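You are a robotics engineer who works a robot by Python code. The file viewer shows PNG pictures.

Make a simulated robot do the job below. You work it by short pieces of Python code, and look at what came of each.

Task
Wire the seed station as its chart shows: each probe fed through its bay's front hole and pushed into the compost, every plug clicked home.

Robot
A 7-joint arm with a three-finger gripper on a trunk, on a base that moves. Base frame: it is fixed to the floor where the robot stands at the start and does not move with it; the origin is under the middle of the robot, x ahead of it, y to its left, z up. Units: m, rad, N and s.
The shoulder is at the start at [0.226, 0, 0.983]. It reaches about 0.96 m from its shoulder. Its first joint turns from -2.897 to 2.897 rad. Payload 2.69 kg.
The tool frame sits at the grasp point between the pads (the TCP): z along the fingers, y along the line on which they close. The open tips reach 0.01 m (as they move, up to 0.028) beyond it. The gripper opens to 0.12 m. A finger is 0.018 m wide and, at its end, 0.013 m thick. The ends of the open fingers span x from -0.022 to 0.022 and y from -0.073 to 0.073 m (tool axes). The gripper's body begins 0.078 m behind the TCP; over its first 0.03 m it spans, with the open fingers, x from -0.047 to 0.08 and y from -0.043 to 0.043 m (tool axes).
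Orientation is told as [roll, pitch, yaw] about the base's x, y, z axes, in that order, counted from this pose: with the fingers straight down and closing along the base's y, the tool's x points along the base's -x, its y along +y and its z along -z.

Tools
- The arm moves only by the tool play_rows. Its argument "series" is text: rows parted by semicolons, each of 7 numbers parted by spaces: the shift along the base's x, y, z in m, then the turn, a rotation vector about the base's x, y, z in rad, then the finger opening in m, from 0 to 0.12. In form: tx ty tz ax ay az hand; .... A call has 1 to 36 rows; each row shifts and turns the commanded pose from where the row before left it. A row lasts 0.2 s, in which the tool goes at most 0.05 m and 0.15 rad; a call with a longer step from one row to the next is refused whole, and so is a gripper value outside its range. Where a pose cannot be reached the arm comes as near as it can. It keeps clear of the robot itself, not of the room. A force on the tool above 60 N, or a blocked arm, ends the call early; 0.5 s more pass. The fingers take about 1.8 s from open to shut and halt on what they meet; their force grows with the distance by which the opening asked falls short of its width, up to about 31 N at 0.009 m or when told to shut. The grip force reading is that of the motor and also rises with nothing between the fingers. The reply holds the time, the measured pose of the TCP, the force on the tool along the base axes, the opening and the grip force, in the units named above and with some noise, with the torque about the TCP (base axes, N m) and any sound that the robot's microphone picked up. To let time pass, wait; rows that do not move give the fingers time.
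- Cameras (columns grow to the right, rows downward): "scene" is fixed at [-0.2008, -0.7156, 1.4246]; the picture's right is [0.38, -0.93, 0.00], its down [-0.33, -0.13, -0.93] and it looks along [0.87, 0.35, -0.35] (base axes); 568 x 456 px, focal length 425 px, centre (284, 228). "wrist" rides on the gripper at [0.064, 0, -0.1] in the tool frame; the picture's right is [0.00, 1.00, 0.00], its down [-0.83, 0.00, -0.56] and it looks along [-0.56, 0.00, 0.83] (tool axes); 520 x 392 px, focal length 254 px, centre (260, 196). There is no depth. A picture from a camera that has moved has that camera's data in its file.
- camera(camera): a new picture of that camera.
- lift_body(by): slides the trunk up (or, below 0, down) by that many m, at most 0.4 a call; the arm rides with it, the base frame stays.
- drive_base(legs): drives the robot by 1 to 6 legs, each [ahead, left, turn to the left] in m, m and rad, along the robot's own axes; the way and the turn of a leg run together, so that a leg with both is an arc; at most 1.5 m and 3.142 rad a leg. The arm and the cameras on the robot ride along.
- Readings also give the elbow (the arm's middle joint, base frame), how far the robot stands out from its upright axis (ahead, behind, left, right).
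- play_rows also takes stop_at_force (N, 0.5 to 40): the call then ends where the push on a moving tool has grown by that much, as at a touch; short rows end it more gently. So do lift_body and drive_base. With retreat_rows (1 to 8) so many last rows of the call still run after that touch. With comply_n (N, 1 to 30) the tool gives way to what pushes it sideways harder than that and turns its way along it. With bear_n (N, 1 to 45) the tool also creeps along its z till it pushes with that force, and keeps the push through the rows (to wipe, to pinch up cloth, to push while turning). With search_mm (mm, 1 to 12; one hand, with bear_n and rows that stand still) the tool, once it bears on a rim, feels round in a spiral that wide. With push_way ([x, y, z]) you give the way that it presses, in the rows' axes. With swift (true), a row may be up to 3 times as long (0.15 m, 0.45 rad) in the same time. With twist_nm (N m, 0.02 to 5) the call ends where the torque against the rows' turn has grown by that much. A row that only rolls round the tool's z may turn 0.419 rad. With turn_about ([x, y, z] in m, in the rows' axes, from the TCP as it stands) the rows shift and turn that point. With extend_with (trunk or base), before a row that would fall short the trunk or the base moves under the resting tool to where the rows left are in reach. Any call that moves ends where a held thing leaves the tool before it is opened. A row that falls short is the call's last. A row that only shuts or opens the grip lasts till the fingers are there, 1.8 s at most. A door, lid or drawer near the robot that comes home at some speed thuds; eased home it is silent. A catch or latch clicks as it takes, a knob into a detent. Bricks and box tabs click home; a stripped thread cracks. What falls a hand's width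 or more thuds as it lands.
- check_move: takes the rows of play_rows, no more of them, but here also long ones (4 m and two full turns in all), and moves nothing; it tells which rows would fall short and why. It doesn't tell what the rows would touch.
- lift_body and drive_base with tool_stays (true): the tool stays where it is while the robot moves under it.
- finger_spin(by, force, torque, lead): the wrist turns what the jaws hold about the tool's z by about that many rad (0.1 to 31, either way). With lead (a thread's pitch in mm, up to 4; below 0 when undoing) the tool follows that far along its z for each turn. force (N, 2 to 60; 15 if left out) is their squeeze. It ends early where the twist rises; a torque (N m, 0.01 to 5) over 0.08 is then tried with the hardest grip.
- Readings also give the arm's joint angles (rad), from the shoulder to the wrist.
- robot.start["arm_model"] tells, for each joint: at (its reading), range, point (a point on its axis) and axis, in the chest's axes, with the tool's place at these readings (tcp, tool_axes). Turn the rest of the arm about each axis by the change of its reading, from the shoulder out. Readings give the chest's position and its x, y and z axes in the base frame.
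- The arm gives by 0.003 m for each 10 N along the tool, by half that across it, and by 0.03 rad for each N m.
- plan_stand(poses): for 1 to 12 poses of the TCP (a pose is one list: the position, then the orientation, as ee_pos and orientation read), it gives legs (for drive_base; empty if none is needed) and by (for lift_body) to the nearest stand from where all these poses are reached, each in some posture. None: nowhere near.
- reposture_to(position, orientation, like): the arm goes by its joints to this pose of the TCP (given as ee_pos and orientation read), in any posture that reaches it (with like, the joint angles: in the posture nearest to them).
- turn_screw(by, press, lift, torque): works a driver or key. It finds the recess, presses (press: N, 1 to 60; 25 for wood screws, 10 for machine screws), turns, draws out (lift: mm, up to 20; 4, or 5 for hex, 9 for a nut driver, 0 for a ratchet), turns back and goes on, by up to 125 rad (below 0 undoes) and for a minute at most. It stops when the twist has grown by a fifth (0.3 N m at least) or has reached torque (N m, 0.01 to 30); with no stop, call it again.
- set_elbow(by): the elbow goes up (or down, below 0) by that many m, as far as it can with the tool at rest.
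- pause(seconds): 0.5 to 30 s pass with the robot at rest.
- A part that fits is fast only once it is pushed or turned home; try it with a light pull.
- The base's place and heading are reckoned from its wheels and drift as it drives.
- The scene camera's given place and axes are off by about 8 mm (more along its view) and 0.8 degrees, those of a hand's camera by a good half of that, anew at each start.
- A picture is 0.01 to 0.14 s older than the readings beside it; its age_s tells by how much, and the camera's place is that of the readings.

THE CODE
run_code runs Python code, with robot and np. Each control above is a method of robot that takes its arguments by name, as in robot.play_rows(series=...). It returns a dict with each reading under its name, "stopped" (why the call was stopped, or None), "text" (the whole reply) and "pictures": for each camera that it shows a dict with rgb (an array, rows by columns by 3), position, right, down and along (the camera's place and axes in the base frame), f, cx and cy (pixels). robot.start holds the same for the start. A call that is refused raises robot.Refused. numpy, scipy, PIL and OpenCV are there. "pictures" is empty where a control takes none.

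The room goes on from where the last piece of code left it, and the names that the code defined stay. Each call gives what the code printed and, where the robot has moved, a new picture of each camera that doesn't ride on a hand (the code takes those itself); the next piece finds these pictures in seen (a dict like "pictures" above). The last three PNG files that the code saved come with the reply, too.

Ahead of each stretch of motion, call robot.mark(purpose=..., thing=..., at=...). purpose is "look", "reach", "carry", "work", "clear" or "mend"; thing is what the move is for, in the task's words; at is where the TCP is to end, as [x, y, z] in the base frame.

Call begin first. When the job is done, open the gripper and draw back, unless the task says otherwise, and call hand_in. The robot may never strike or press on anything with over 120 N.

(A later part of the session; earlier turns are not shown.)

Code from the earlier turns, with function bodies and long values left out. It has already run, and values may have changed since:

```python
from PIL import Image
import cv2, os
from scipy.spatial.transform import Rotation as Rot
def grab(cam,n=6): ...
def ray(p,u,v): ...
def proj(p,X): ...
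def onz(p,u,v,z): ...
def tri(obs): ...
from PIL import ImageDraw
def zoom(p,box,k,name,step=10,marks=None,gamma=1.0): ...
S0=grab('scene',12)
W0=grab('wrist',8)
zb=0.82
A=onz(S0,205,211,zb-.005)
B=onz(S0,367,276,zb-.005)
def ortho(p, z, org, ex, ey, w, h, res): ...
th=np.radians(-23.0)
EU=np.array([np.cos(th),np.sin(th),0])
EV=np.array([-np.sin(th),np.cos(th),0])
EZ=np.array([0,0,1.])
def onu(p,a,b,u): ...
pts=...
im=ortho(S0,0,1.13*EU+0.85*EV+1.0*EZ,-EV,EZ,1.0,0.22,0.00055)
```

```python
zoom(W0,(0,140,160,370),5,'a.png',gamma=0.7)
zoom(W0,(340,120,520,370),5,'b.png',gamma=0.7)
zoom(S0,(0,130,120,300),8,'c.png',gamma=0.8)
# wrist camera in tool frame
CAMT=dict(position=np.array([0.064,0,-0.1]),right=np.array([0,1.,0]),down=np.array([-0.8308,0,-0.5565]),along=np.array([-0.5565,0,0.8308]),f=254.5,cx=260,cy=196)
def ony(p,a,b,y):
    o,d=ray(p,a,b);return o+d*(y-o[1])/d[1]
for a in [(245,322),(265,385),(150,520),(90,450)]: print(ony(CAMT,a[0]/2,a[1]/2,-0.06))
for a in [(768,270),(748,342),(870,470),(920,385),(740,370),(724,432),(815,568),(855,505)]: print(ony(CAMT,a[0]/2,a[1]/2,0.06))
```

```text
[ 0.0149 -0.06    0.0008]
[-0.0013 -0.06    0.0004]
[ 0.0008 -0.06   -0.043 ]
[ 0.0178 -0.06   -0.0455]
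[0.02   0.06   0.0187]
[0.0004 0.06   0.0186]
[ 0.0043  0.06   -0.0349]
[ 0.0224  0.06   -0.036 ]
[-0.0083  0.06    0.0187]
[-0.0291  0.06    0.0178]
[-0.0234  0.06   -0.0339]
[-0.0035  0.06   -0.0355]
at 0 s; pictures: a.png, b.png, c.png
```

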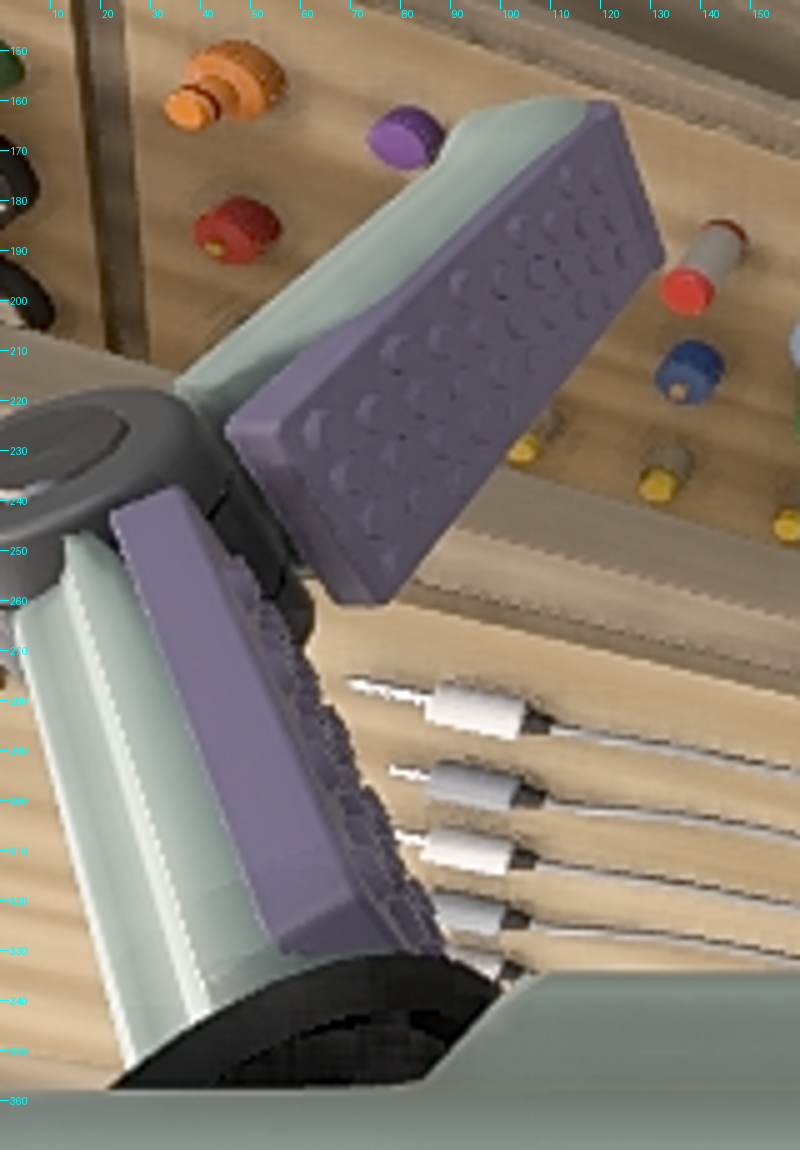

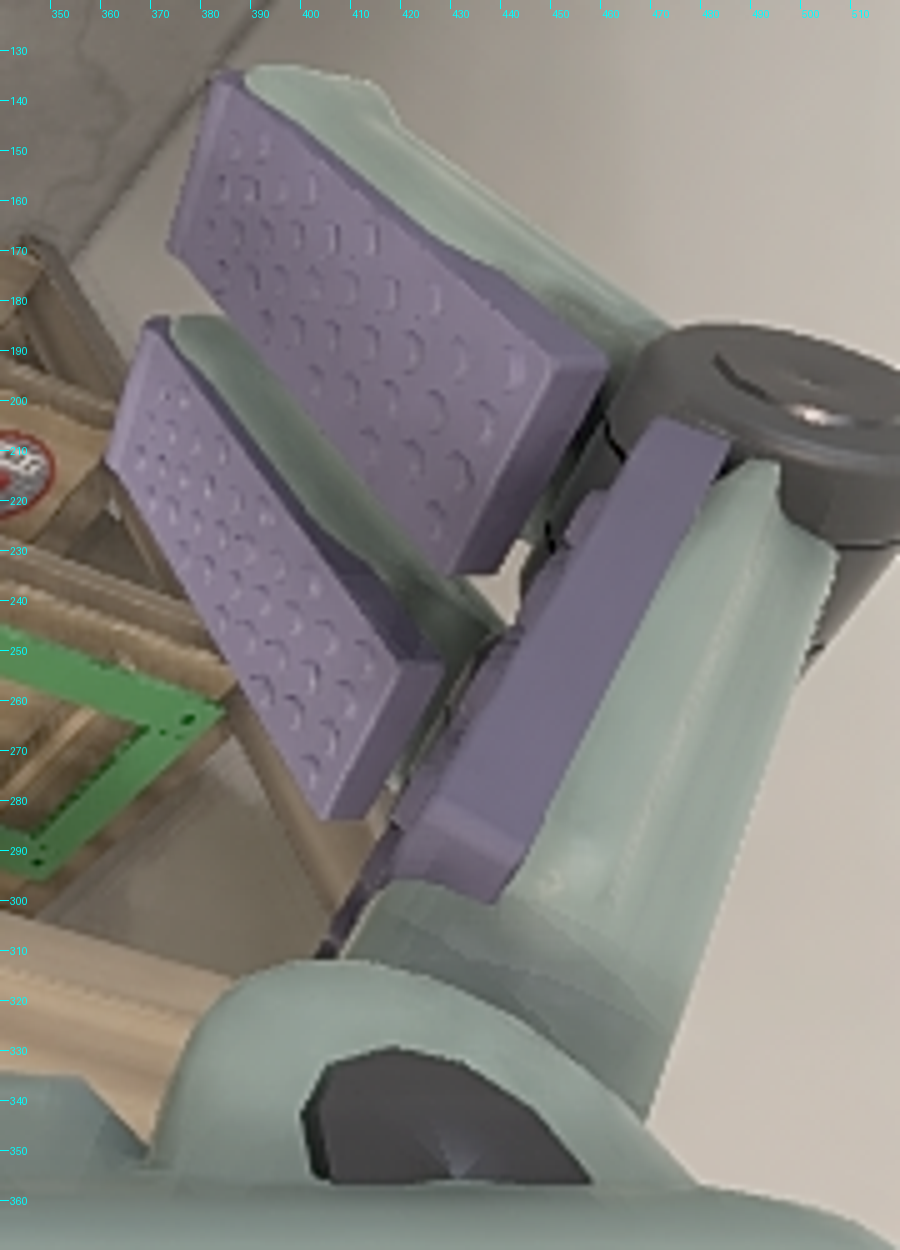

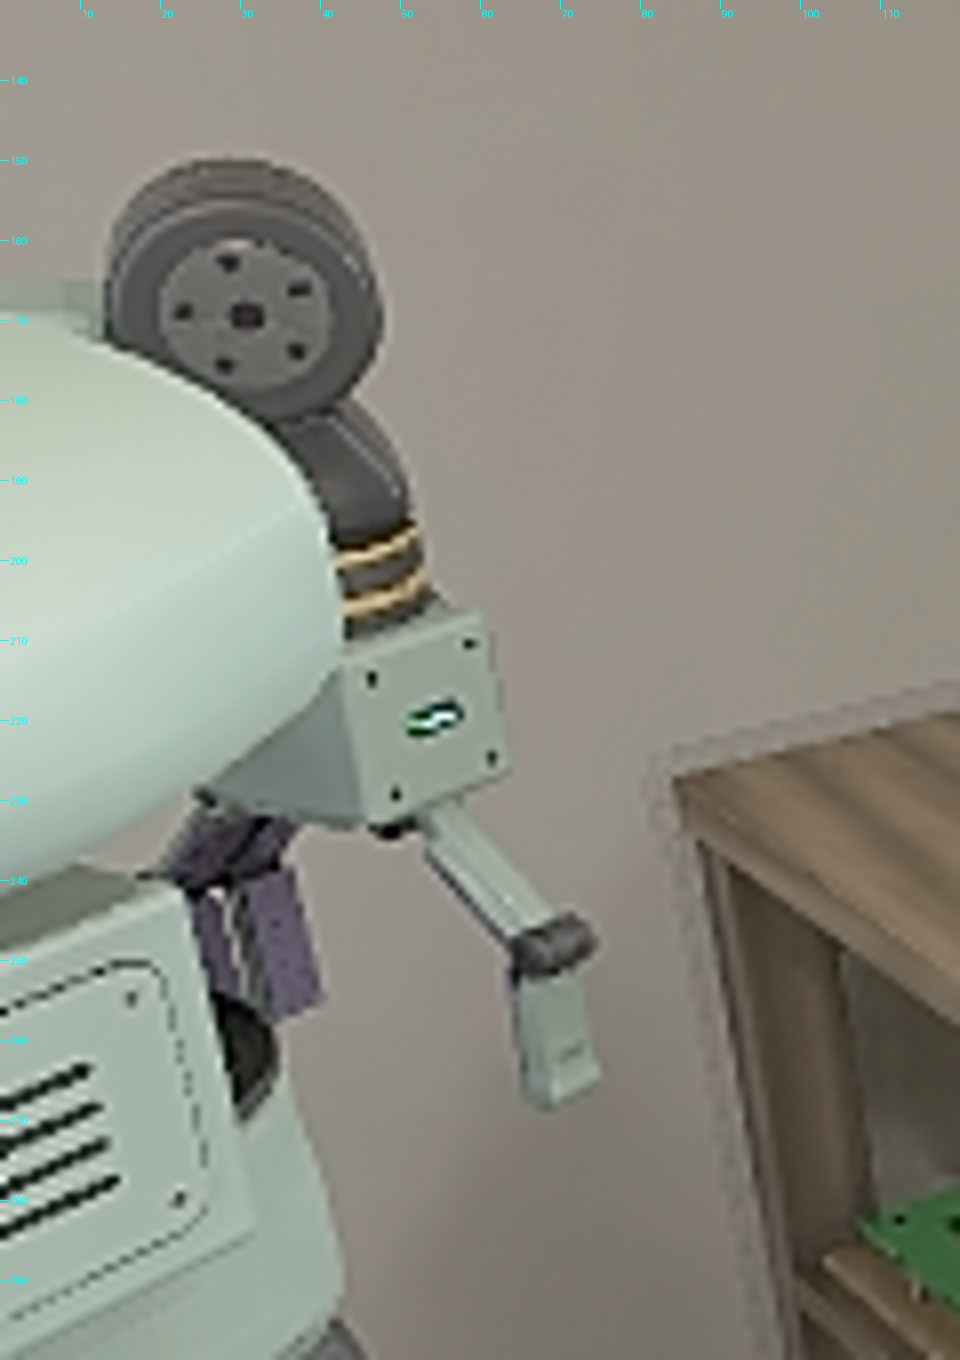

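```python
AM=robot.start['arm_model']
Q0=np.array(AM['at']);PT=np.array(AM['point']);AX=np.array(AM['axis']);AX/=np.linalg.norm(AX,axis=1)[:,None];RG=np.array(AM['range'])
TA=np.array(AM['tool_axes']).T; TCP0=np.array(AM['tcp'])
def fk(q,full=False):
    R=np.eye(3);t=np.zeros(3);P=[];A=[]
    for i in range(7):
        P.append(R@PT[i]+t);A.append(R@AX[i])
        Ri=Rot.from_rotvec(AX[i]*(q[i]-Q0[i])).as_matrix()
        t=R@(PT[i]-Ri@PT[i])+t;R=R@Ri
    if full: return R@TCP0+t,R@TA,np.array(P),np.array(A)
    return R@TCP0+t,R@TA
def ik(p,Rd,q,it=80,pull=0.0,qn=None):
    q=np.array(q,float)
    for k in range(it):
        x,R,P,A=fk(q,True)
        e=np.r_[p-x,0.3*Rot.from_matrix(Rd@R.T).as_rotvec()]
        if np.linalg.norm(e)<2e-4: break
        J=np.vstack([np.cross(A,x-P).T,0.3*A.T])
        w=np.ones(7)
        for _ in range(3):
            Jw=J*w
            dq=w*(Jw.T@np.linalg.solve(Jw@Jw.T+1e-4*np.eye(6),e))
            bad=((q+dq>RG[:,1])&(q>=RG[:,1]-1e-6))|((q+dq<RG[:,0])&(q<=RG[:,0]+1e-6))
            if not (bad&(w>0)).any():break
            w[bad]=0
        dq*=min(1,0.25/max(1e-9,abs(dq).max()))
        q=np.clip(q+dq,RG[:,0],RG[:,1])
    return q,np.linalg.norm(e)
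R0=np.diag([-1.,1,-1])
def Rtool(yaw,tilt=0,roll=0):
    # yaw: azimuth of the tool's forward (-x) way; tilt>0: fingers point forward
    return Rot.from_euler('xyz',[roll,-tilt,yaw]).as_matrix()@R0
d=np.radians
def test(bu,bv,poses,q0,hz=1.035):
    out=[]
    for n,(u,v,z,yaw,tilt) in poses.items():
        p=np.array([u-bu-0.1265,v-bv,z-hz])
        q,e=ik(p,Rtool(d(yaw),d(tilt)),q0)
        out.append((n,round(e,3),q.round(2),fk(q,True)[2][3].round(2)))
    return out
poses=dict(w1=(0.69,0.24,0.85,-90,0),w4=(0.93,0.26,0.85,-90,0),rL=(0.9,0.54,0.85,90,0),rN=(0.70,0.08,0.85,70,0),rF=(0.95,-0.14,0.85,0,0),rM=(0.83,-0.08,0.85,90,0),
 sP=(1.1,0.688,0.867,0,10),h=(1.1,0.42,0.867,0,15),v12=(1.1,-0.035,0.867,0,10),ringP=(1.19,0.7255,0.91,0,10),ringO=(1.19,0.06,0.91,0,10))
for q0 in ([-0.9,1.0,0.9,1.5,-2.0,-1.5,-0.6],[-0.9,1.0,0.9,1.5,1.1,1.5,2.5]):
    for r in test(0.28,0.38,poses,q0): print(r)
    print()
print(robot.plan_stand(poses=[[*(u*EU+v*EV+z*EZ),0,-d(t),th+d(y)] for (u,v,z,y,t) in poses.values()]))
```

```text
('w1', np.float64(0.029), array([-0.54,  1.27,  1.25,  2.57, -1.73, -2.01, -0.45]), array([ 0.41,  0.15, -0.1 ]))
('w4', np.float64(0.0), array([-0.67,  1.32,  1.27,  2.02, -1.47, -1.95,  0.28]), array([ 0.4 ,  0.19, -0.08]))
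('rL', np.float64(0.0), array([-1.38,  1.37,  1.31,  2.07, -1.51, -1.9 , -2.23]), array([ 0.2 ,  0.34, -0.06]))
('rN', np.float64(0.075), array([-0.19,  1.12,  1.24,  2.24, -1.42, -2.01, -3.  ]), array([ 0.43,  0.03, -0.15]))
('rF', np.float64(0.0), array([ 0.44,  1.6 ,  1.46,  0.85, -1.52, -1.68, -1.29]), array([ 0.41, -0.19,  0.01]))
('rM', np.float64(0.05), array([ 0.33,  1.22,  1.01,  1.41, -1.12, -2.01, -3.  ]), array([ 0.42, -0.14, -0.11]))
('sP', np.float64(0.0), array([-1.06,  1.45,  1.21,  1.19, -1.31, -1.68, -0.07]), array([ 0.3 ,  0.3 , -0.03]))
('h', np.float64(0.0), array([-0.88,  1.45,  1.31,  1.66, -1.29, -1.65, -0.73]), array([ 0.36,  0.25, -0.03]))
('v12', np.float64(0.0), array([ 0.26,  1.63,  1.46,  0.77, -1.38, -1.59, -1.02]), array([ 0.44, -0.13,  0.02]))
('ringP', np.float64(0.013), array([-0.51,  1.71,  1.26,  0.03, -1.35, -1.56,  0.47]), array([0.43, 0.14, 0.06]))
('ringO', np.float64(0.002), array([ 0.36,  1.71,  1.46,  0.2 , -1.39, -1.58, -0.55]), array([ 0.42, -0.16,  0.05]))

('w1', np.float64(0.029), array([-0.55,  1.3 ,  1.27,  2.57,  1.41,  1.97,  2.7 ]), array([ 0.42,  0.16, -0.09]))
('w4', np.float64(0.159), array([-0.82,  1.28,  1.34,  2.1 ,  1.63,  2.  ,  3.  ]), array([ 0.36,  0.23, -0.1 ]))
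('rL', np.float64(0.0), array([-1.38,  1.4 ,  1.33,  2.07,  1.61,  1.87,  0.91]), array([ 0.2 ,  0.34, -0.05]))
('rN', np.float64(0.0), array([-0.12,  1.45,  1.36,  2.29,  1.52,  1.81, -0.24]), array([ 0.46,  0.01, -0.04]))
('rF', np.float64(0.0), array([0.44, 1.61, 1.47, 0.85, 1.61, 1.67, 1.85]), array([ 0.41, -0.19,  0.02]))
('rM', np.float64(0.0), array([ 0.22,  1.43,  1.29,  1.55,  1.72,  1.84, -0.15]), array([ 0.44, -0.11, -0.04]))
('sP', np.float64(0.023), array([-1.14,  1.7 ,  1.59,  1.22,  1.47,  1.43,  3.  ]), array([0.28, 0.31, 0.05]))
('h', np.float64(0.0), array([-0.88,  1.46,  1.32,  1.66,  1.84,  1.64,  2.41]), array([ 0.36,  0.25, -0.03]))
('v12', np.float64(0.0), array([0.26, 1.63, 1.48, 0.77, 1.74, 1.59, 2.12]), array([ 0.44, -0.13,  0.03]))
('ringP', np.float64(0.108), array([-0.98,  1.65,  1.39,  0.85,  1.69,  1.51,  3.  ]), array([0.33, 0.28, 0.03]))
('ringO', np.float64(0.002), array([0.36, 1.71, 1.46, 0.2 , 1.74, 1.57, 2.59]), array([ 0.42, -0.16,  0.05]))

{'stopped': None, 'text': 'legs: None\nby: None', 'legs': None, 'by': None, 'pictures': {}}
at 0 s; pictures: scene
```

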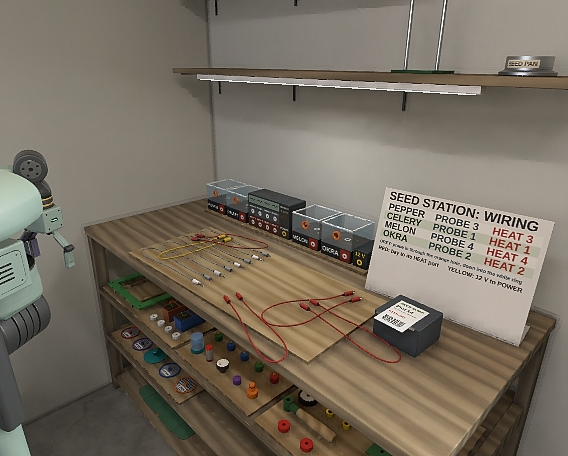

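```python
import re,time
LOG=[]
def show(r,full=False):
    LOG.append(r)
    if full: print(r['text']);return r
    print('t',r.get('time_s'),'pos',r.get('ee_pos'),'ori',r.get('orientation'),'F',r.get('contact_force'),'w',r.get('grip_width'),'gf',r.get('grip_force'),'stop',r.get('stopped'))
    extra=[l for l in r['text'].split('\n') if l.split(':')[0] not in('time_s','ee_pos','orientation','contact_force','moment','grip_width','grip_force','joint angles','elbow','trunk travel left (down, up)','robot x, y, heading','stands out','chest position','chest axes')]
    if extra: print('   ',extra)
    return r
tgt=np.array([0.58,-0.03,1.04])
q,e=ik(tgt-np.array([0.1265,0,1.033]),Rtool(0,d(22)),[-1.1,1.7,1.2,2.0,-1.7,-1.6,-0.6]);print(q,e,fk(q,True)[2][3])
robot.mark(purpose='look',thing='seed station and its leads',at=list(0.87*EU+0.5*EV+1.04*EZ))
show(robot.lift_body(by=0.05))
r=show(robot.reposture_to(position=tgt.tolist(),orientation=[0,-d(22),0],like=q.tolist()),True)
```

```text
[-1.1866  1.887   0.9302  2.3292 -1.878  -1.6634 -1.264 ] 2.3958411498503336e-05 [0.252  0.3006 0.132 ]
t 1.2 pos [0.4803, 0.187, 1.0106] ori [0.001, 0.0, 0.0] F [-0.5, -0.5, 0.3] w 0.12 gf 0.0 stop None
Traceback (most recent call last):
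  File "code8", line 15, in <module>
    r=show(robot.reposture_to(position=tgt.tolist(),orientation=[0,-d(22),0],like=q.tolist()),True)
           ~~~~~~~~~~~~~~~~~~^^^^^^^^^^^^^^^^^^^^^^^^^^^^^^^^^^^^^^^^^^^^^^^^^^^^^^^^^^^^^^^^
Refused: it found no way there; nothing moved
at 1 s; pictures: scene
```

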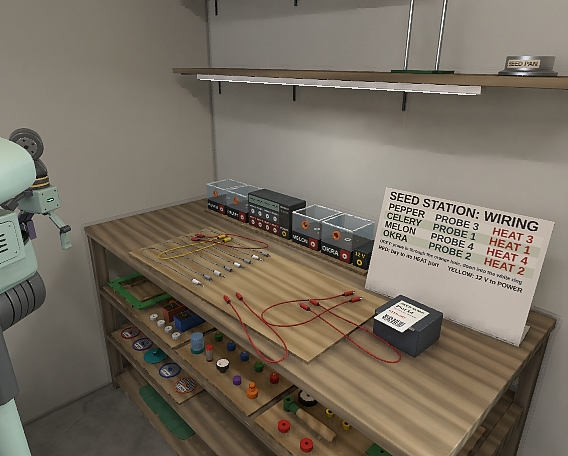

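```python
qs=np.array(LOG[-1]['joint angles']);print(qs,LOG[-1]['chest position'])
def dev(qa,qb):
    P=np.array([fk(qa+(qb-qa)*s)[0] for s in np.linspace(0,1,21)])
    a,b=P[0],P[-1];t=np.clip((P-a)@(b-a)/((b-a)@(b-a)),0,1)
    return np.linalg.norm(P-(a+t[:,None]*(b-a)),axis=1).max(),min(a[2],b[2])-P[:,2].min()
res=[]
for x in (0.6,0.66,0.72):
  for y in (-0.05,-0.15,-0.25):
    for z in (1.03,1.1):
      for t in (35,45,55):
        for yw in (0,-15):
          for q3 in (0.7,1.0):
            q,e=ik(np.array([x-0.1265,y,z-1.033]),Rtool(d(yw),d(t)),[-1.1,1.9,q3,2.0,-1.7,-1.2,-0.9])
            if e<1e-3: res.append((*dev(qs,q),x,y,z,t,yw,q.round(2)))
res.sort(key=lambda a:a[0])
for r in res[:25]:print(np.round(r[:7],3),r[7])
```

```text
[-1.7    1.642  0.935  2.225  1.093  2.011  2.484] [0.1264, 0.0003, 1.0315]
[ 0.182  0.     0.72  -0.25   1.1   55.     0.   ] [-0.5   2.16  1.34  2.03 -1.24 -1.53 -1.64]
[ 0.182  0.     0.72  -0.25   1.1   55.     0.   ] [-0.5   2.16  1.34  2.03 -1.24 -1.53 -1.64]
[  0.184   0.      0.66   -0.25    1.1    55.    -15.   ] [-0.7   2.16  1.17  2.24 -1.3  -1.36 -1.53]
[  0.184   0.      0.66   -0.25    1.1    55.    -15.   ] [-0.7   2.16  1.17  2.24 -1.3  -1.36 -1.53]
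[  0.186   0.      0.72   -0.25    1.1    55.    -15.   ] [-0.67  2.16  1.28  2.1  -1.26 -1.25 -1.43]
[  0.187   0.      0.72   -0.25    1.1    55.    -15.   ] [-0.67  2.15  1.28  2.1  -1.26 -1.25 -1.43]
[ 0.187  0.     0.66  -0.25   1.1   55.     0.   ] [-0.5   2.16  1.24  2.16 -1.29 -1.66 -1.73]
[ 0.188  0.     0.66  -0.25   1.1   55.     0.   ] [-0.49  2.16  1.23  2.16 -1.29 -1.66 -1.73]
[  0.19   0.     0.6   -0.25   1.1   55.   -15.  ] [-0.68  2.16  1.05  2.36 -1.37 -1.48 -1.64]
[  0.191   0.      0.6    -0.25    1.1    55.    -15.   ] [-0.67  2.16  1.05  2.36 -1.36 -1.49 -1.64]
[  0.194   0.      0.66   -0.25    1.03   55.    -15.   ] [-0.66  2.16  1.35  2.34 -1.15 -1.29 -1.7 ]
[  0.194   0.      0.66   -0.25    1.03   55.    -15.   ] [-0.66  2.15  1.35  2.34 -1.14 -1.3  -1.7 ]
[  0.195   0.      0.72   -0.25    1.03   55.    -15.   ] [-0.65  2.16  1.45  2.2  -1.11 -1.17 -1.6 ]
[  0.196   0.      0.72   -0.25    1.03   55.    -15.   ] [-0.65  2.16  1.45  2.2  -1.11 -1.17 -1.6 ]
[ 0.196  0.     0.72  -0.25   1.03  55.     0.   ] [-0.47  2.16  1.5   2.12 -1.15 -1.45 -1.79]
[  0.196   0.      0.6    -0.25    1.03   55.    -15.   ] [-0.63  2.16  1.25  2.47 -1.21 -1.42 -1.81]
[ 0.196  0.     0.72  -0.25   1.03  55.     0.   ] [-0.47  2.16  1.5   2.12 -1.14 -1.46 -1.79]
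[  0.197   0.      0.6    -0.25    1.03   55.    -15.   ] [-0.63  2.16  1.25  2.47 -1.21 -1.43 -1.81]
[ 0.198  0.     0.6   -0.25   1.1   55.     0.   ] [-0.46  2.16  1.14  2.27 -1.37 -1.79 -1.85]
[ 0.198  0.     0.6   -0.25   1.1   55.     0.   ] [-0.45  2.16  1.14  2.27 -1.37 -1.79 -1.85]
[ 0.199  0.     0.66  -0.25   1.03  55.     0.   ] [-0.47  2.16  1.41  2.26 -1.19 -1.59 -1.89]
[ 0.199  0.     0.72  -0.25   1.1   45.     0.   ] [-0.49  2.16  1.31  1.91 -1.42 -1.53 -1.52]
[ 0.2   0.    0.66 -0.25  1.03 55.    0.  ] [-0.46  2.15  1.41  2.26 -1.19 -1.59 -1.89]
[ 0.2   0.    0.72 -0.25  1.1  45.    0.  ] [-0.48  2.15  1.31  1.91 -1.42 -1.54 -1.52]
[  0.201   0.      0.66   -0.15    1.1    55.    -15.   ] [-1.1   2.12  1.03  2.38 -1.38 -1.18 -1.37]
at 1 s; pictures: none, as the robot has not moved
```

```python
tgt=np.array([0.72,-0.25,1.1])
q,e=ik(tgt-np.array([0.1265,0,1.0315]),Rtool(0,d(55)),[-0.5,2.1,1.34,2.03,-1.24,-1.53,-1.64]);print(q,e)
try:
    r=show(robot.reposture_to(position=tgt.tolist(),orientation=[0,-d(55),0],like=q.tolist()),True)
    W1=grab('wrist',6);zoom(W1,(0,0,520,392),3,'a.png',step=20)
except robot.Refused as ex: print(ex)
```

```text
[-0.4939  2.1449  1.3239  2.0265 -1.2282 -1.5537 -1.6257] 1.7719055071996504e-06
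time_s: 6.4
ee_pos: [0.7195, -0.2507, 1.0995]
orientation: [-0.006, -0.962, 0.001]
contact_force: [0.1, -0.4, 0.6]
moment: [0.03, -0.01, 0.03]
grip_width: 0.12
grip_force: 0.1
joint angles: [-0.476, 2.075, 1.292, 2.03, -1.182, -1.614, -1.602]
elbow: [0.5143, 0.1122, 1.2183]
trunk travel left (down, up): [-0.61, 0.004]
robot x, y, heading: [-0.0009, 0.0, -0.0]
stands out: [0.741, 0.306, 0.306, 0.331]
chest position: [0.1256, 0.0004, 1.0322]
chest axes: [[1.0, 0.0, -0.0001], [0.0, 1.0, 0.0], [0.0001, 0.0, 1.0]]
at 6 s; pictures: scene, a.png
```

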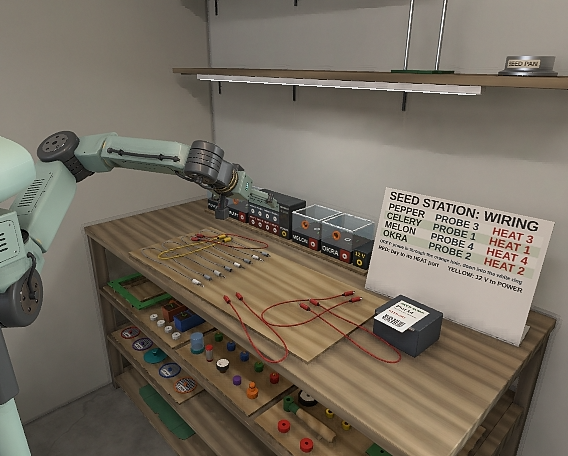

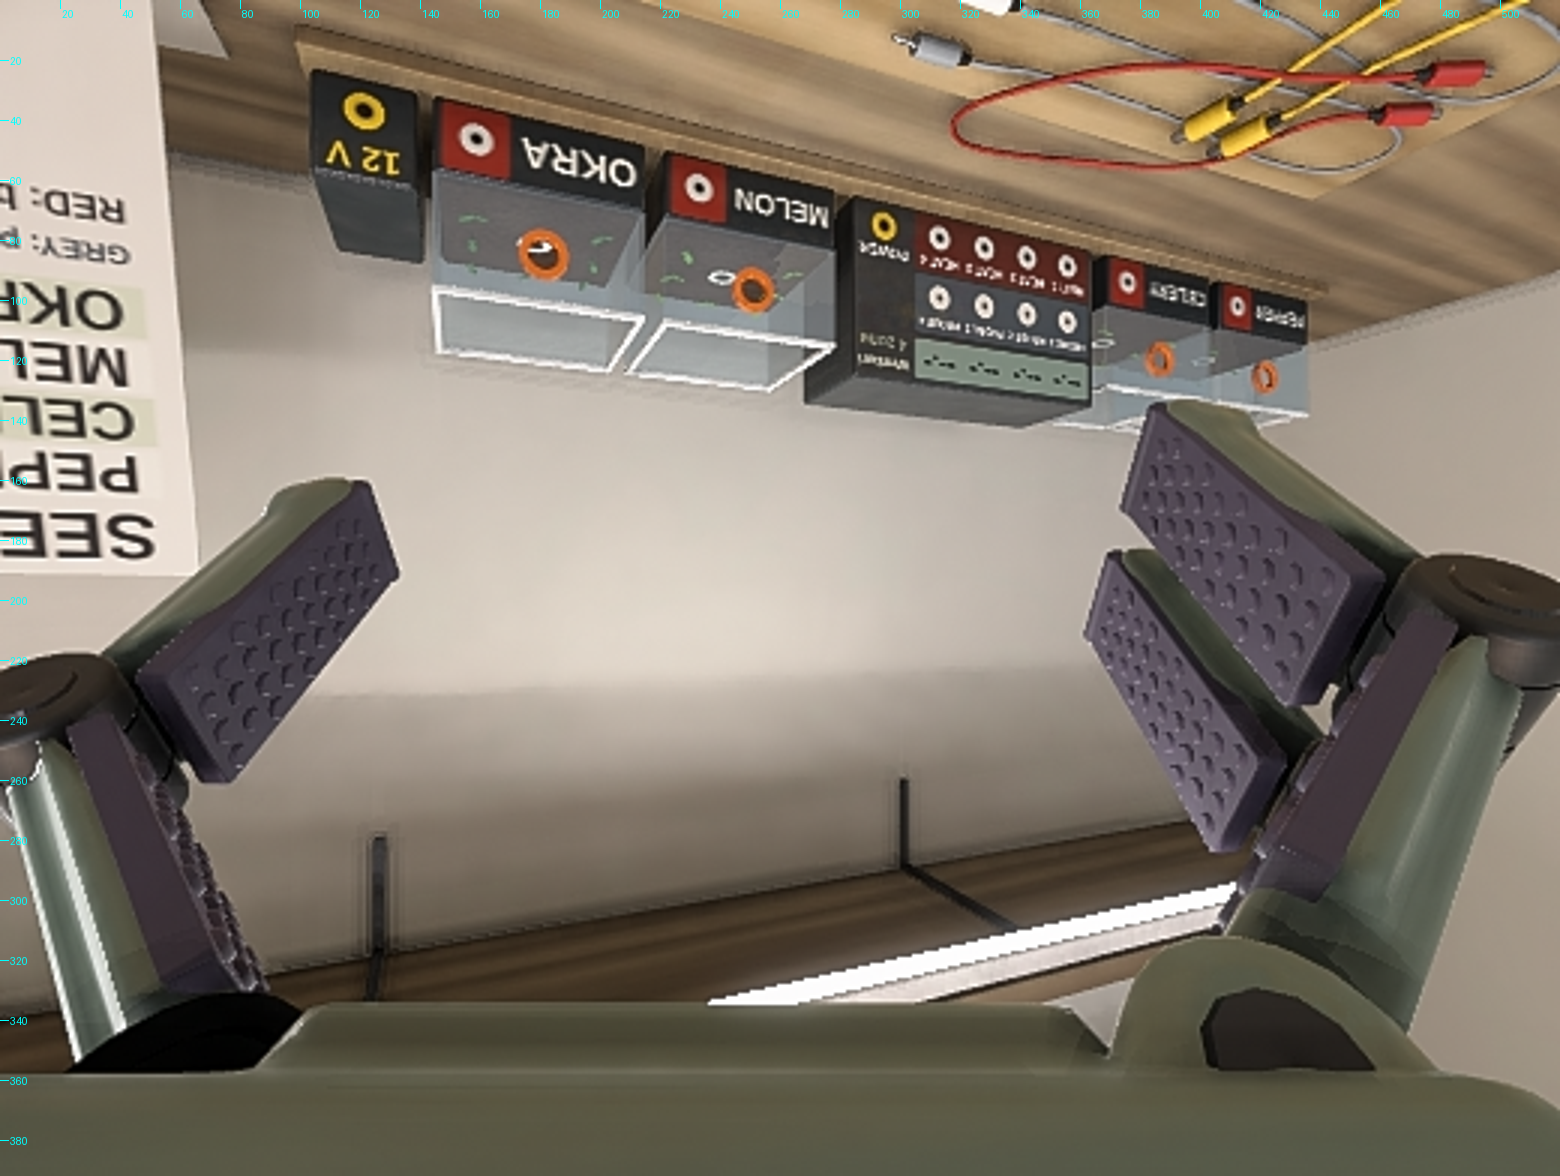

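```python
def zoomr(p,box,k,name,step=10,marks=None,gamma=1.0):
    # shown turned by 180 degrees; tick labels are the true pixel coordinates
    x0,y0,x1,y1=[int(b) for b in box]
    rgb=p['rgb']
    if gamma!=1: rgb=(255*(rgb/255.)**gamma).astype(np.uint8)
    im=Image.fromarray(rgb).crop((x0,y0,x1,y1)).resize(((x1-x0)*k,(y1-y0)*k),Image.BICUBIC).rotate(180)
    dr=ImageDraw.Draw(im)
    for x in range((x0//step+1)*step,x1,step):
        X=(x1-x)*k; dr.line([(X,0),(X,8)],fill=(0,255,255)); dr.text((X+2,8),str(x),fill=(0,255,255))
    for y in range((y0//step+1)*step,y1,step):
        Y=(y1-y)*k; dr.line([(0,Y),(8,Y)],fill=(0,255,255)); dr.text((10,Y-5),str(y),fill=(0,255,255))
    if marks is not None:
        for m in marks:
            X=(x1-m[0])*k;Y=(y1-m[1])*k
            dr.line([(X-5,Y),(X+5,Y)],fill=(0,255,0));dr.line([(X,Y-5),(X,Y+5)],fill=(0,255,0))
    im.save(name)
    print(name,'px = %d - X/%d, py = %d - Y/%d'%(x1,k,y1,k))
wp=dict(v12=(363,110),sO=(477,139),sM=(699,187),pw=(883,225),h4=(939,237),h3=(984,247),h2=(1027,257),h1=(1067,265),p4=(939,297),p3=(984,306),p2=(1027,314),p1=(1067,321),sC=(1127,282),sP=(1238,305),hO=(544,255),hM=(753,290),hC=(1160,359),hP=(1265,377))
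def uvz(X): return np.array([X@EU,X@EV,X[2]])
for k,a in wp.items():
    X,e=tri([(S0,*pts[k]),(W1,a[0]/3,a[1]/3)]);print(k,uvz(X),round(e[0],4))
for a in [(170,152),(1500,295)]: print('wall foot',uvz(onz(W1,a[0]/3,a[1]/3,0.812)))
zoomr(W1,(95,10,290,135),9,'a.png');zoomr(W1,(270,0,520,150),7,'b.png')
```

```text
v12 [ 1.1154 -0.043   0.8441] 0.0045
sO [1.1131 0.014  0.8478] 0.0051
sM [1.099  0.1398 0.8554] 0.006
pw [1.0769 0.2561 0.8661] 0.0065
h4 [1.063  0.2891 0.8743] 0.0072
h3 [1.0504 0.3147 0.8812] 0.0071
h2 [1.033  0.3342 0.8913] 0.0071
h1 [1.0039 0.3385 0.9078] 0.0074
p4 [1.0751 0.2989 0.909 ] 0.0087
p3 [1.0635 0.3265 0.9152] 0.0091
p2 [1.048  0.3491 0.9231] 0.0097
p1 [1.0277 0.3638 0.9331] 0.0103
sC [0.9249 0.2999 0.955 ] 0.0073
sP [-0.0011 -0.8828  1.48  ] 0.0081
hO [1.1147 0.0517 0.9074] 0.0061
hM [1.1031 0.1781 0.9129] 0.0077
hC [1.0875 0.5254 0.9206] 0.0137
hP [1.6286 1.4312 0.6654] 0.0008
wall foot [ 1.2616 -0.169   0.812 ]
wall foot [1.04   0.9023 0.812 ]
a.png px = 290 - X/9, py = 135 - Y/9
b.png px = 520 - X/7, py = 150 - Y/7
at 6 s; pictures: a.png, b.png
```

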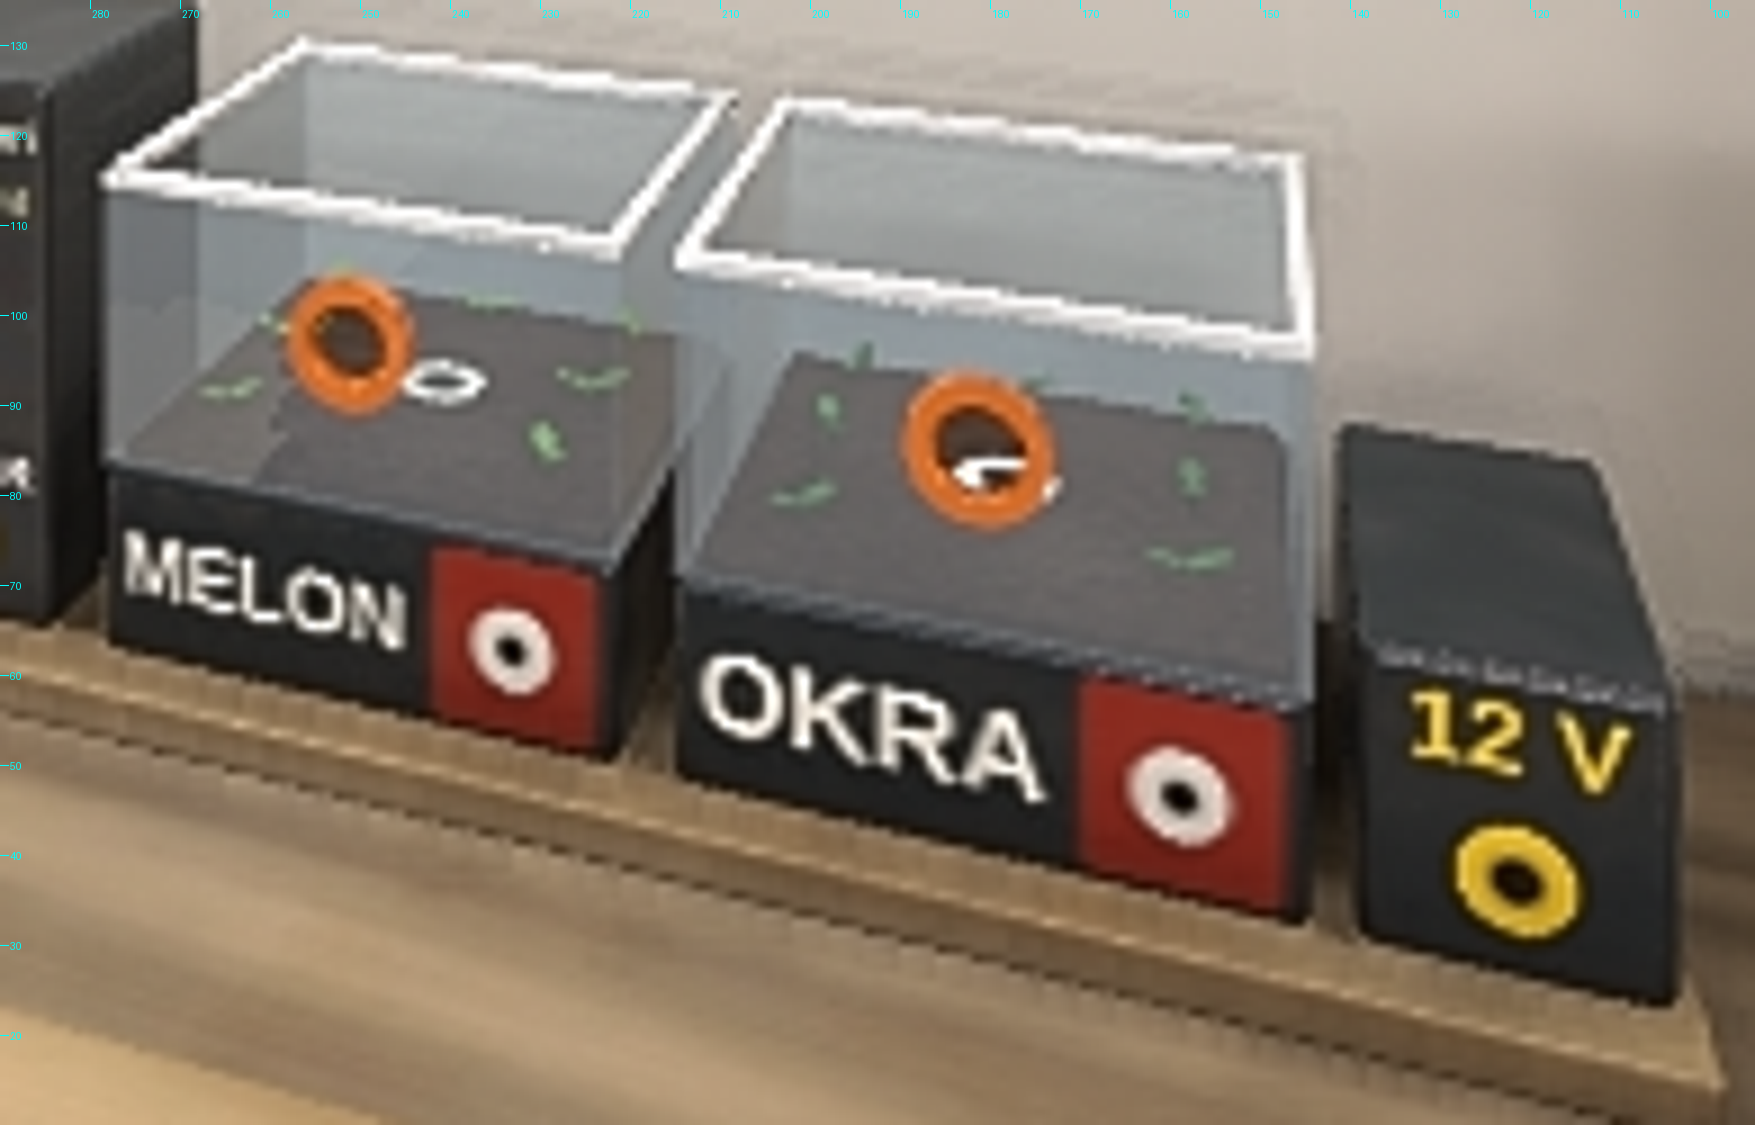

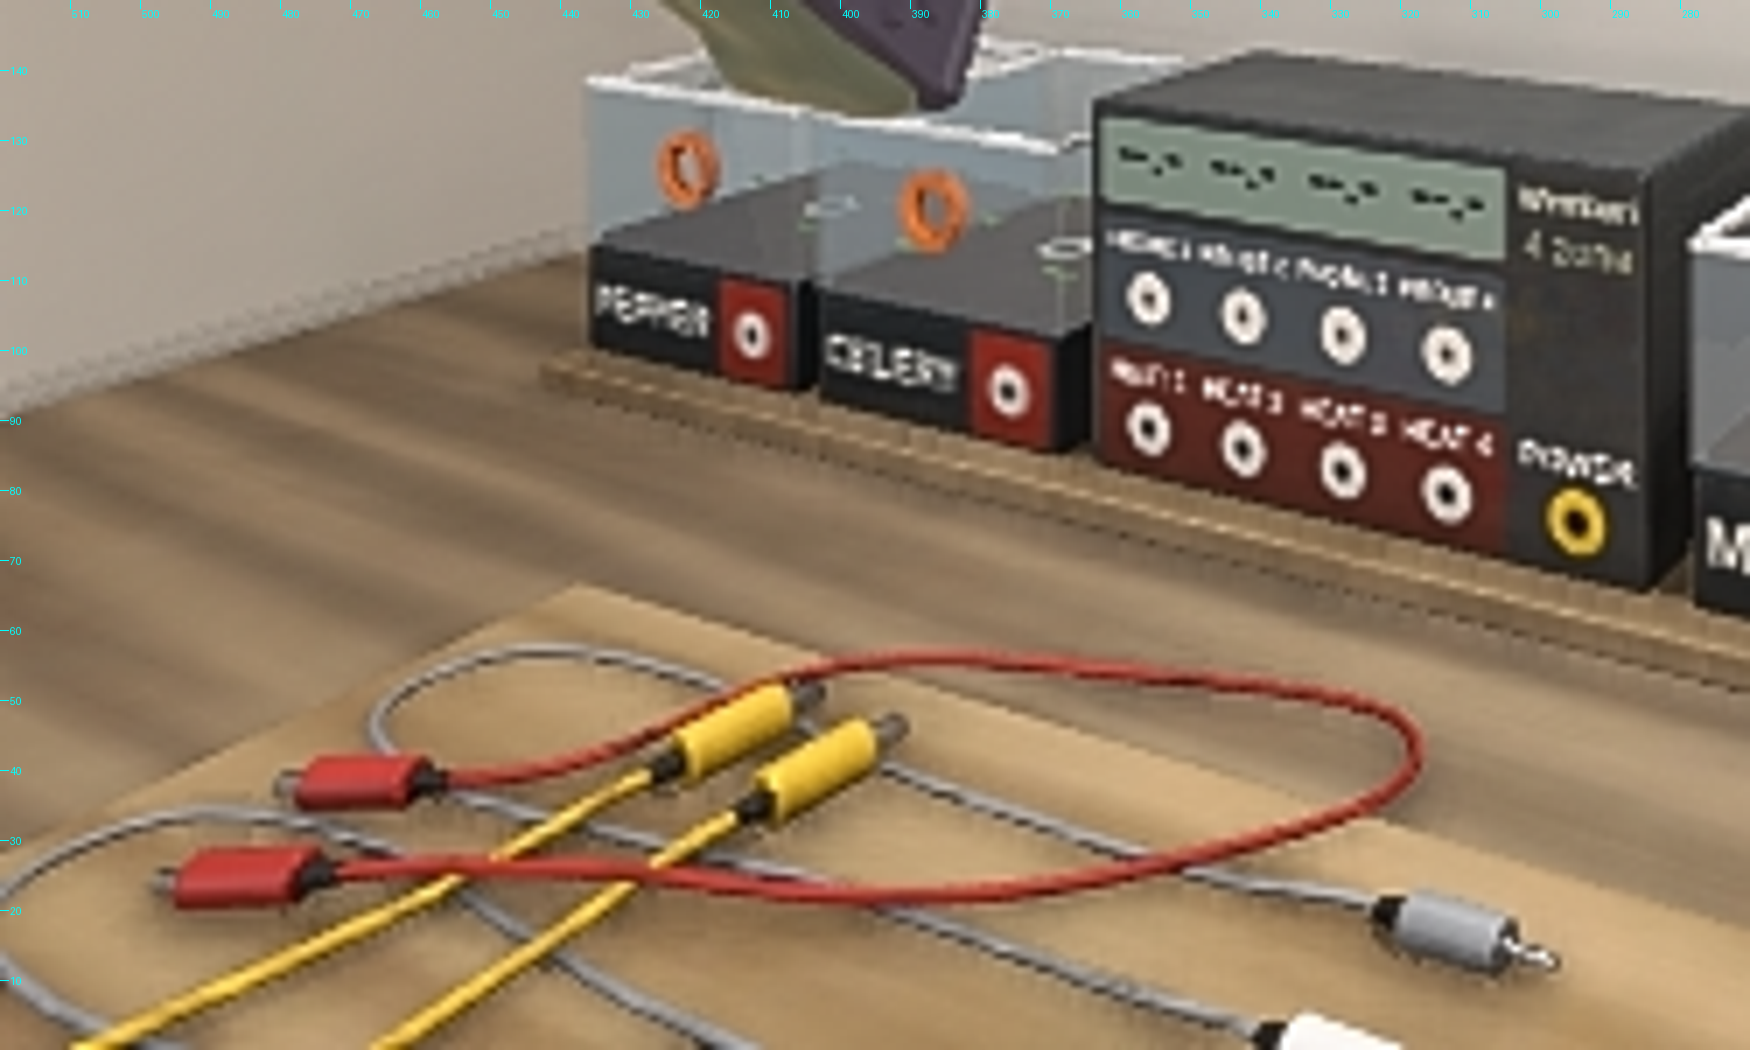

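```python
T=0.27*EU+0.38*EV
a=Rot.from_euler('z',-th/2).apply(T)*(th/2)/np.sin(th/2)
robot.mark(purpose='look',thing='seed station and its leads',at=list(0.99*EU+0.13*EV+1.1*EZ))
r=show(robot.drive_base(legs=[[float(a[0]),float(a[1]),float(th)]]),True)
W2=grab('wrist',6);zoomr(W2,(0,0,520,392),3,'a.png',step=20)
print(T)
```

```text
time_s: 9.6
ee_pos: [0.9547, -0.2678, 1.0992]
orientation: [-0.004, -0.96, -0.399]
contact_force: [0.5, -0.2, 0.7]
moment: [-0.04, 0.03, -0.02]
grip_width: 0.12
grip_force: 0.1
joint angles: [-0.476, 2.075, 1.292, 2.03, -1.182, -1.613, -1.599]
elbow: [0.9071, 0.1436, 1.2129]
trunk travel left (down, up): [-0.609, 0.004]
robot x, y, heading: [0.384, 0.2419, -0.401]
stands out: [0.741, 0.306, 0.306, 0.331]
chest position: [0.505, 0.1935, 1.0313]
chest axes: [[0.9214, -0.3885, 0.0003], [0.3885, 0.9214, 0.0001], [-0.0003, 0.0001, 1.0]]
a.png px = 520 - X/3, py = 392 - Y/3
[0.397  0.2443 0.    ]
at 10 s; pictures: scene, a.png
```

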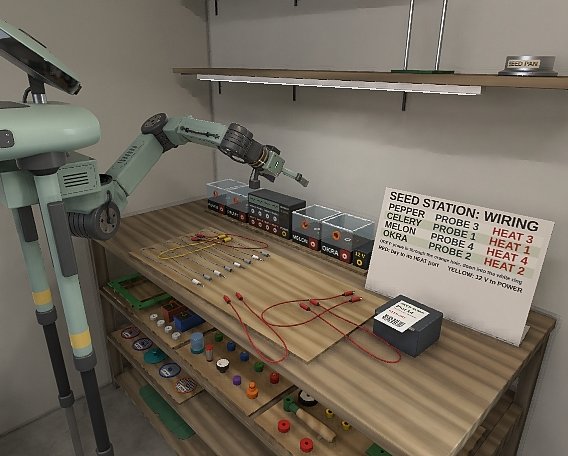

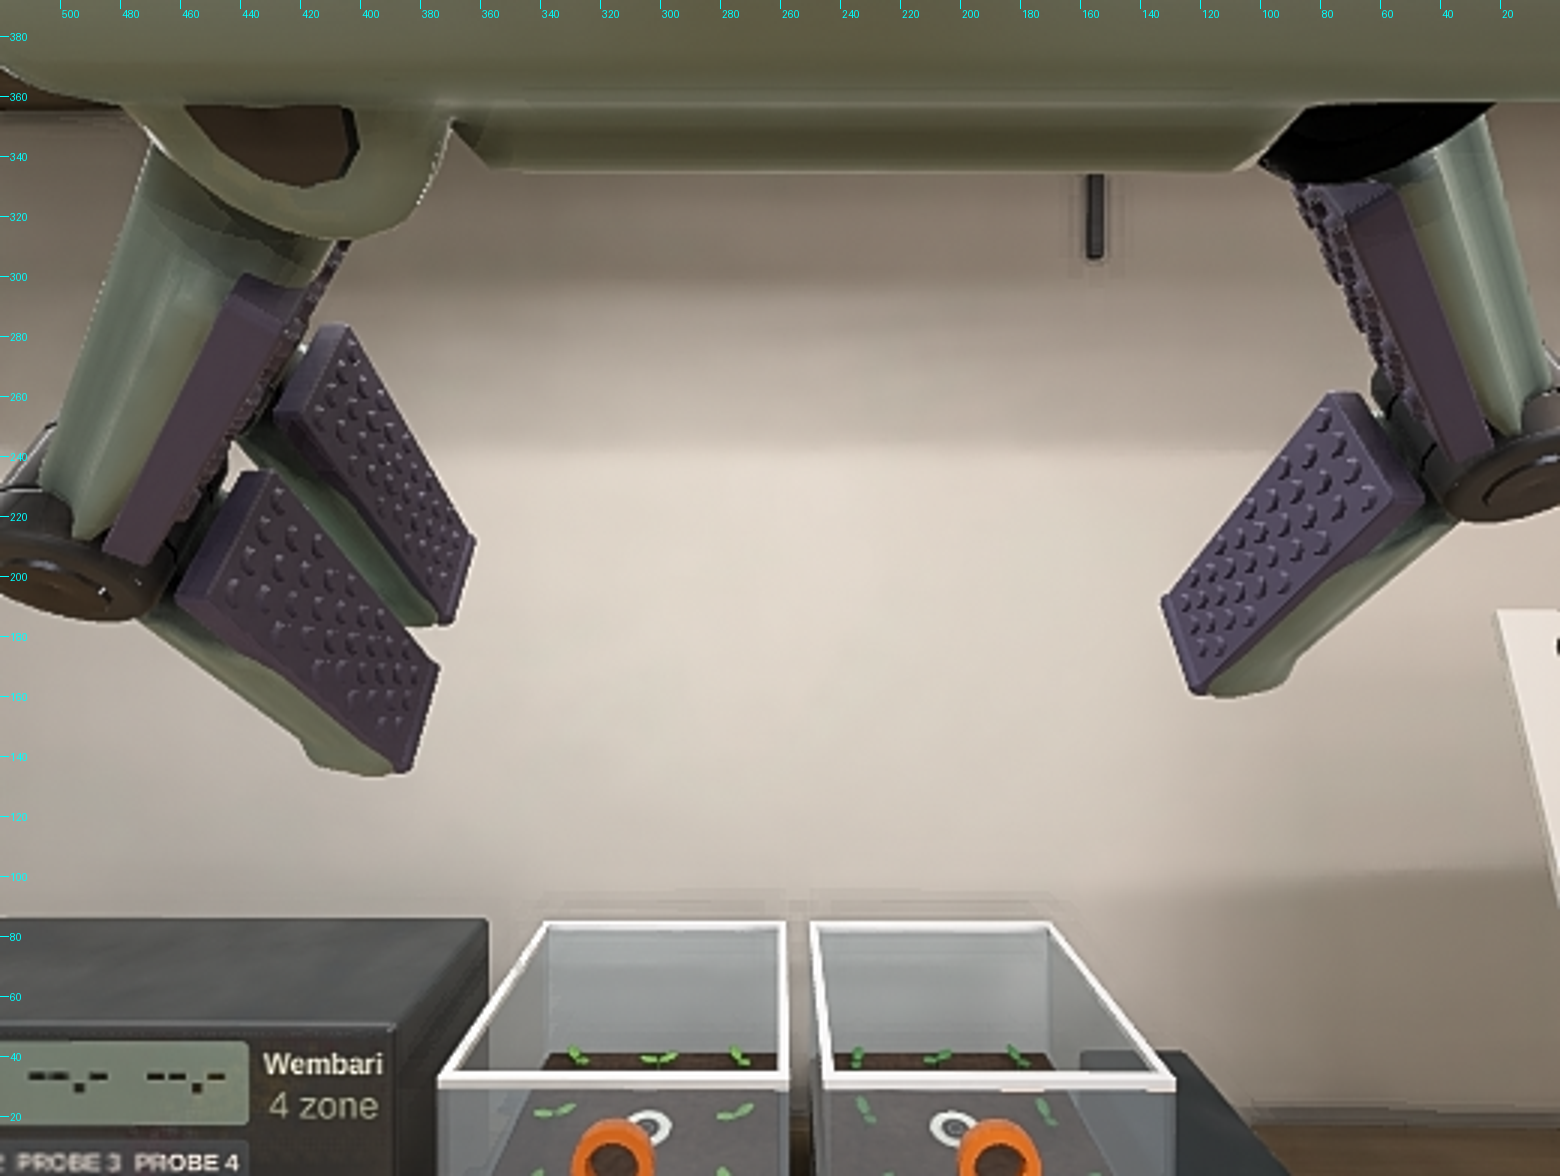

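```python
from scipy.spatial.transform import Slerp
from scipy.interpolate import PchipInterpolator
def pose_of(r): return np.array(r['ee_pos']),Rot.from_euler('xyz',r['orientation']).as_matrix()@R0
def B(u,v,z): return u*EU+v*EV+z*EZ
def RB(yaw=0,tilt=0,roll=0): return Rtool(th+d(yaw),d(tilt),d(roll))
def read(n=8):
    rs=[robot.camera(camera='wrist') for _ in range(n)]
    if 'ee_pos' not in rs[0]: return None,rs
    return (np.mean([r['ee_pos'] for r in rs],0),Rot.from_euler('xyz',[r['orientation'] for r in rs]).mean().as_matrix()@R0),rs
print(robot.camera(camera='wrist').keys())
class ST: pass
ST.p,ST.R=pose_of(LOG[-1]);ST.g=0.12
def make_rows(wps,vmax=0.04,wmax=0.12,nmin=2,ease=True):
    # wps: list of (pos,R,opening); a smooth curve through them
    P=[ST.p]+[np.array(w[0],float) for w in wps];Rs=[ST.R]+[w[1] for w in wps];G=[ST.g]+[w[2] for w in wps]
    L=[0]
    for i in range(1,len(P)):
        L.append(L[-1]+max(np.linalg.norm(P[i]-P[i-1])/vmax,Rot.from_matrix(Rs[i]@Rs[i-1].T).magnitude()/wmax,abs(G[i]-G[i-1])/0.013,1e-3))
    L=np.array(L);fp=PchipInterpolator(L,np.array(P));fr=Slerp(L,Rot.from_matrix(Rs))
    n=max(nmin,int(np.ceil(L[-1]))+(2 if ease and L[-1]>3 else 0))
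    while True:
        wt=np.ones(n)
        if ease and n>=5: wt[[0,-1]]=0.35;wt[[1,-2]]=0.75
        s=np.r_[0,np.cumsum(wt)];s=np.minimum(s/s[-1]*L[-1],L[-1])
        p=fp(s);r=fr(s);g=np.interp(s,L,G)
        dp=np.diff(p,axis=0);dr=(r[1:]*r[:-1].inv()).as_rotvec()
        if np.linalg.norm(dp,axis=1).max()<=0.0495 and np.linalg.norm(dr,axis=1).max()<=0.148: break
        n+=1
    return np.c_[dp,dr,g[1:]]
def ser(rows): return '; '.join(' '.join('%.5f'%x for x in r) for r in rows)
def chk(wps,**k):
    r=robot.check_move(series=ser(make_rows(wps,**k)[:36]));print(r['text']);return r
def play(rows,quiet=False,**kw):
    rows=np.atleast_2d(np.array(rows,float))
    for i in range(0,len(rows),36):
        part=rows[i:i+36]
        r=robot.play_rows(series=ser(part),**kw)
        for x in part:
            ST.p=ST.p+x[:3];ST.R=Rot.from_rotvec(x[3:6]).as_matrix()@ST.R
        ST.g=float(part[-1][6])
        pm,Rm=pose_of(r)
        if r['stopped'] or any(k in kw for k in('bear_n','comply_n')): ST.p,ST.R=pm,Rm
        if quiet: LOG.append(r)
        else:
            show(r);print('   uvz',uvz(pm),'err mm',(uvz(pm-ST.p)*1000).round(1),'deg',round(np.degrees(Rot.from_matrix(Rm@ST.R.T).magnitude()),2),'q',r['joint angles'],'elb',uvz(np.array(r['elbow'])).round(2))
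        if r['stopped']: break
    return r
def go(wps,vmax=0.04,wmax=0.12,nmin=2,ease=True,**kw): return play(make_rows(wps,vmax,wmax,nmin,ease),**kw)
wp_=[(B(1.085,0.175,1.0),RB(0,10),0.03)]
chk(wp_)
robot.mark(purpose='look',thing="MELON bay's hole and ring",at=wp_[-1][0].tolist())
r=go(wp_)
W3=grab('wrist',8);zoomr(W3,(0,0,520,392),3,'a.png',step=20)
```

```text
dict_keys(['stopped', 'text', 'taken', 'pictures'])
every row is in reach
t 11.7 pos [1.0693, -0.2613, 1.0013] ori [-0.004, -0.175, -0.402] F [0.1, -0.5, 1.3] w 0.0298 gf 0.0 stop None
    ["joints allow a turn about the tool's z of: [3.84, -2.094]"]
   uvz [1.0864 0.1773 1.0013] err mm [1.4 2.3 1.3] deg 0.24 q [-0.298, 1.789, 1.309, 1.258, -1.557, -1.784, -0.965] elb [0.83 0.45 1.12]
a.png px = 520 - X/3, py = 392 - Y/3
at 12 s; pictures: scene, a.png
```

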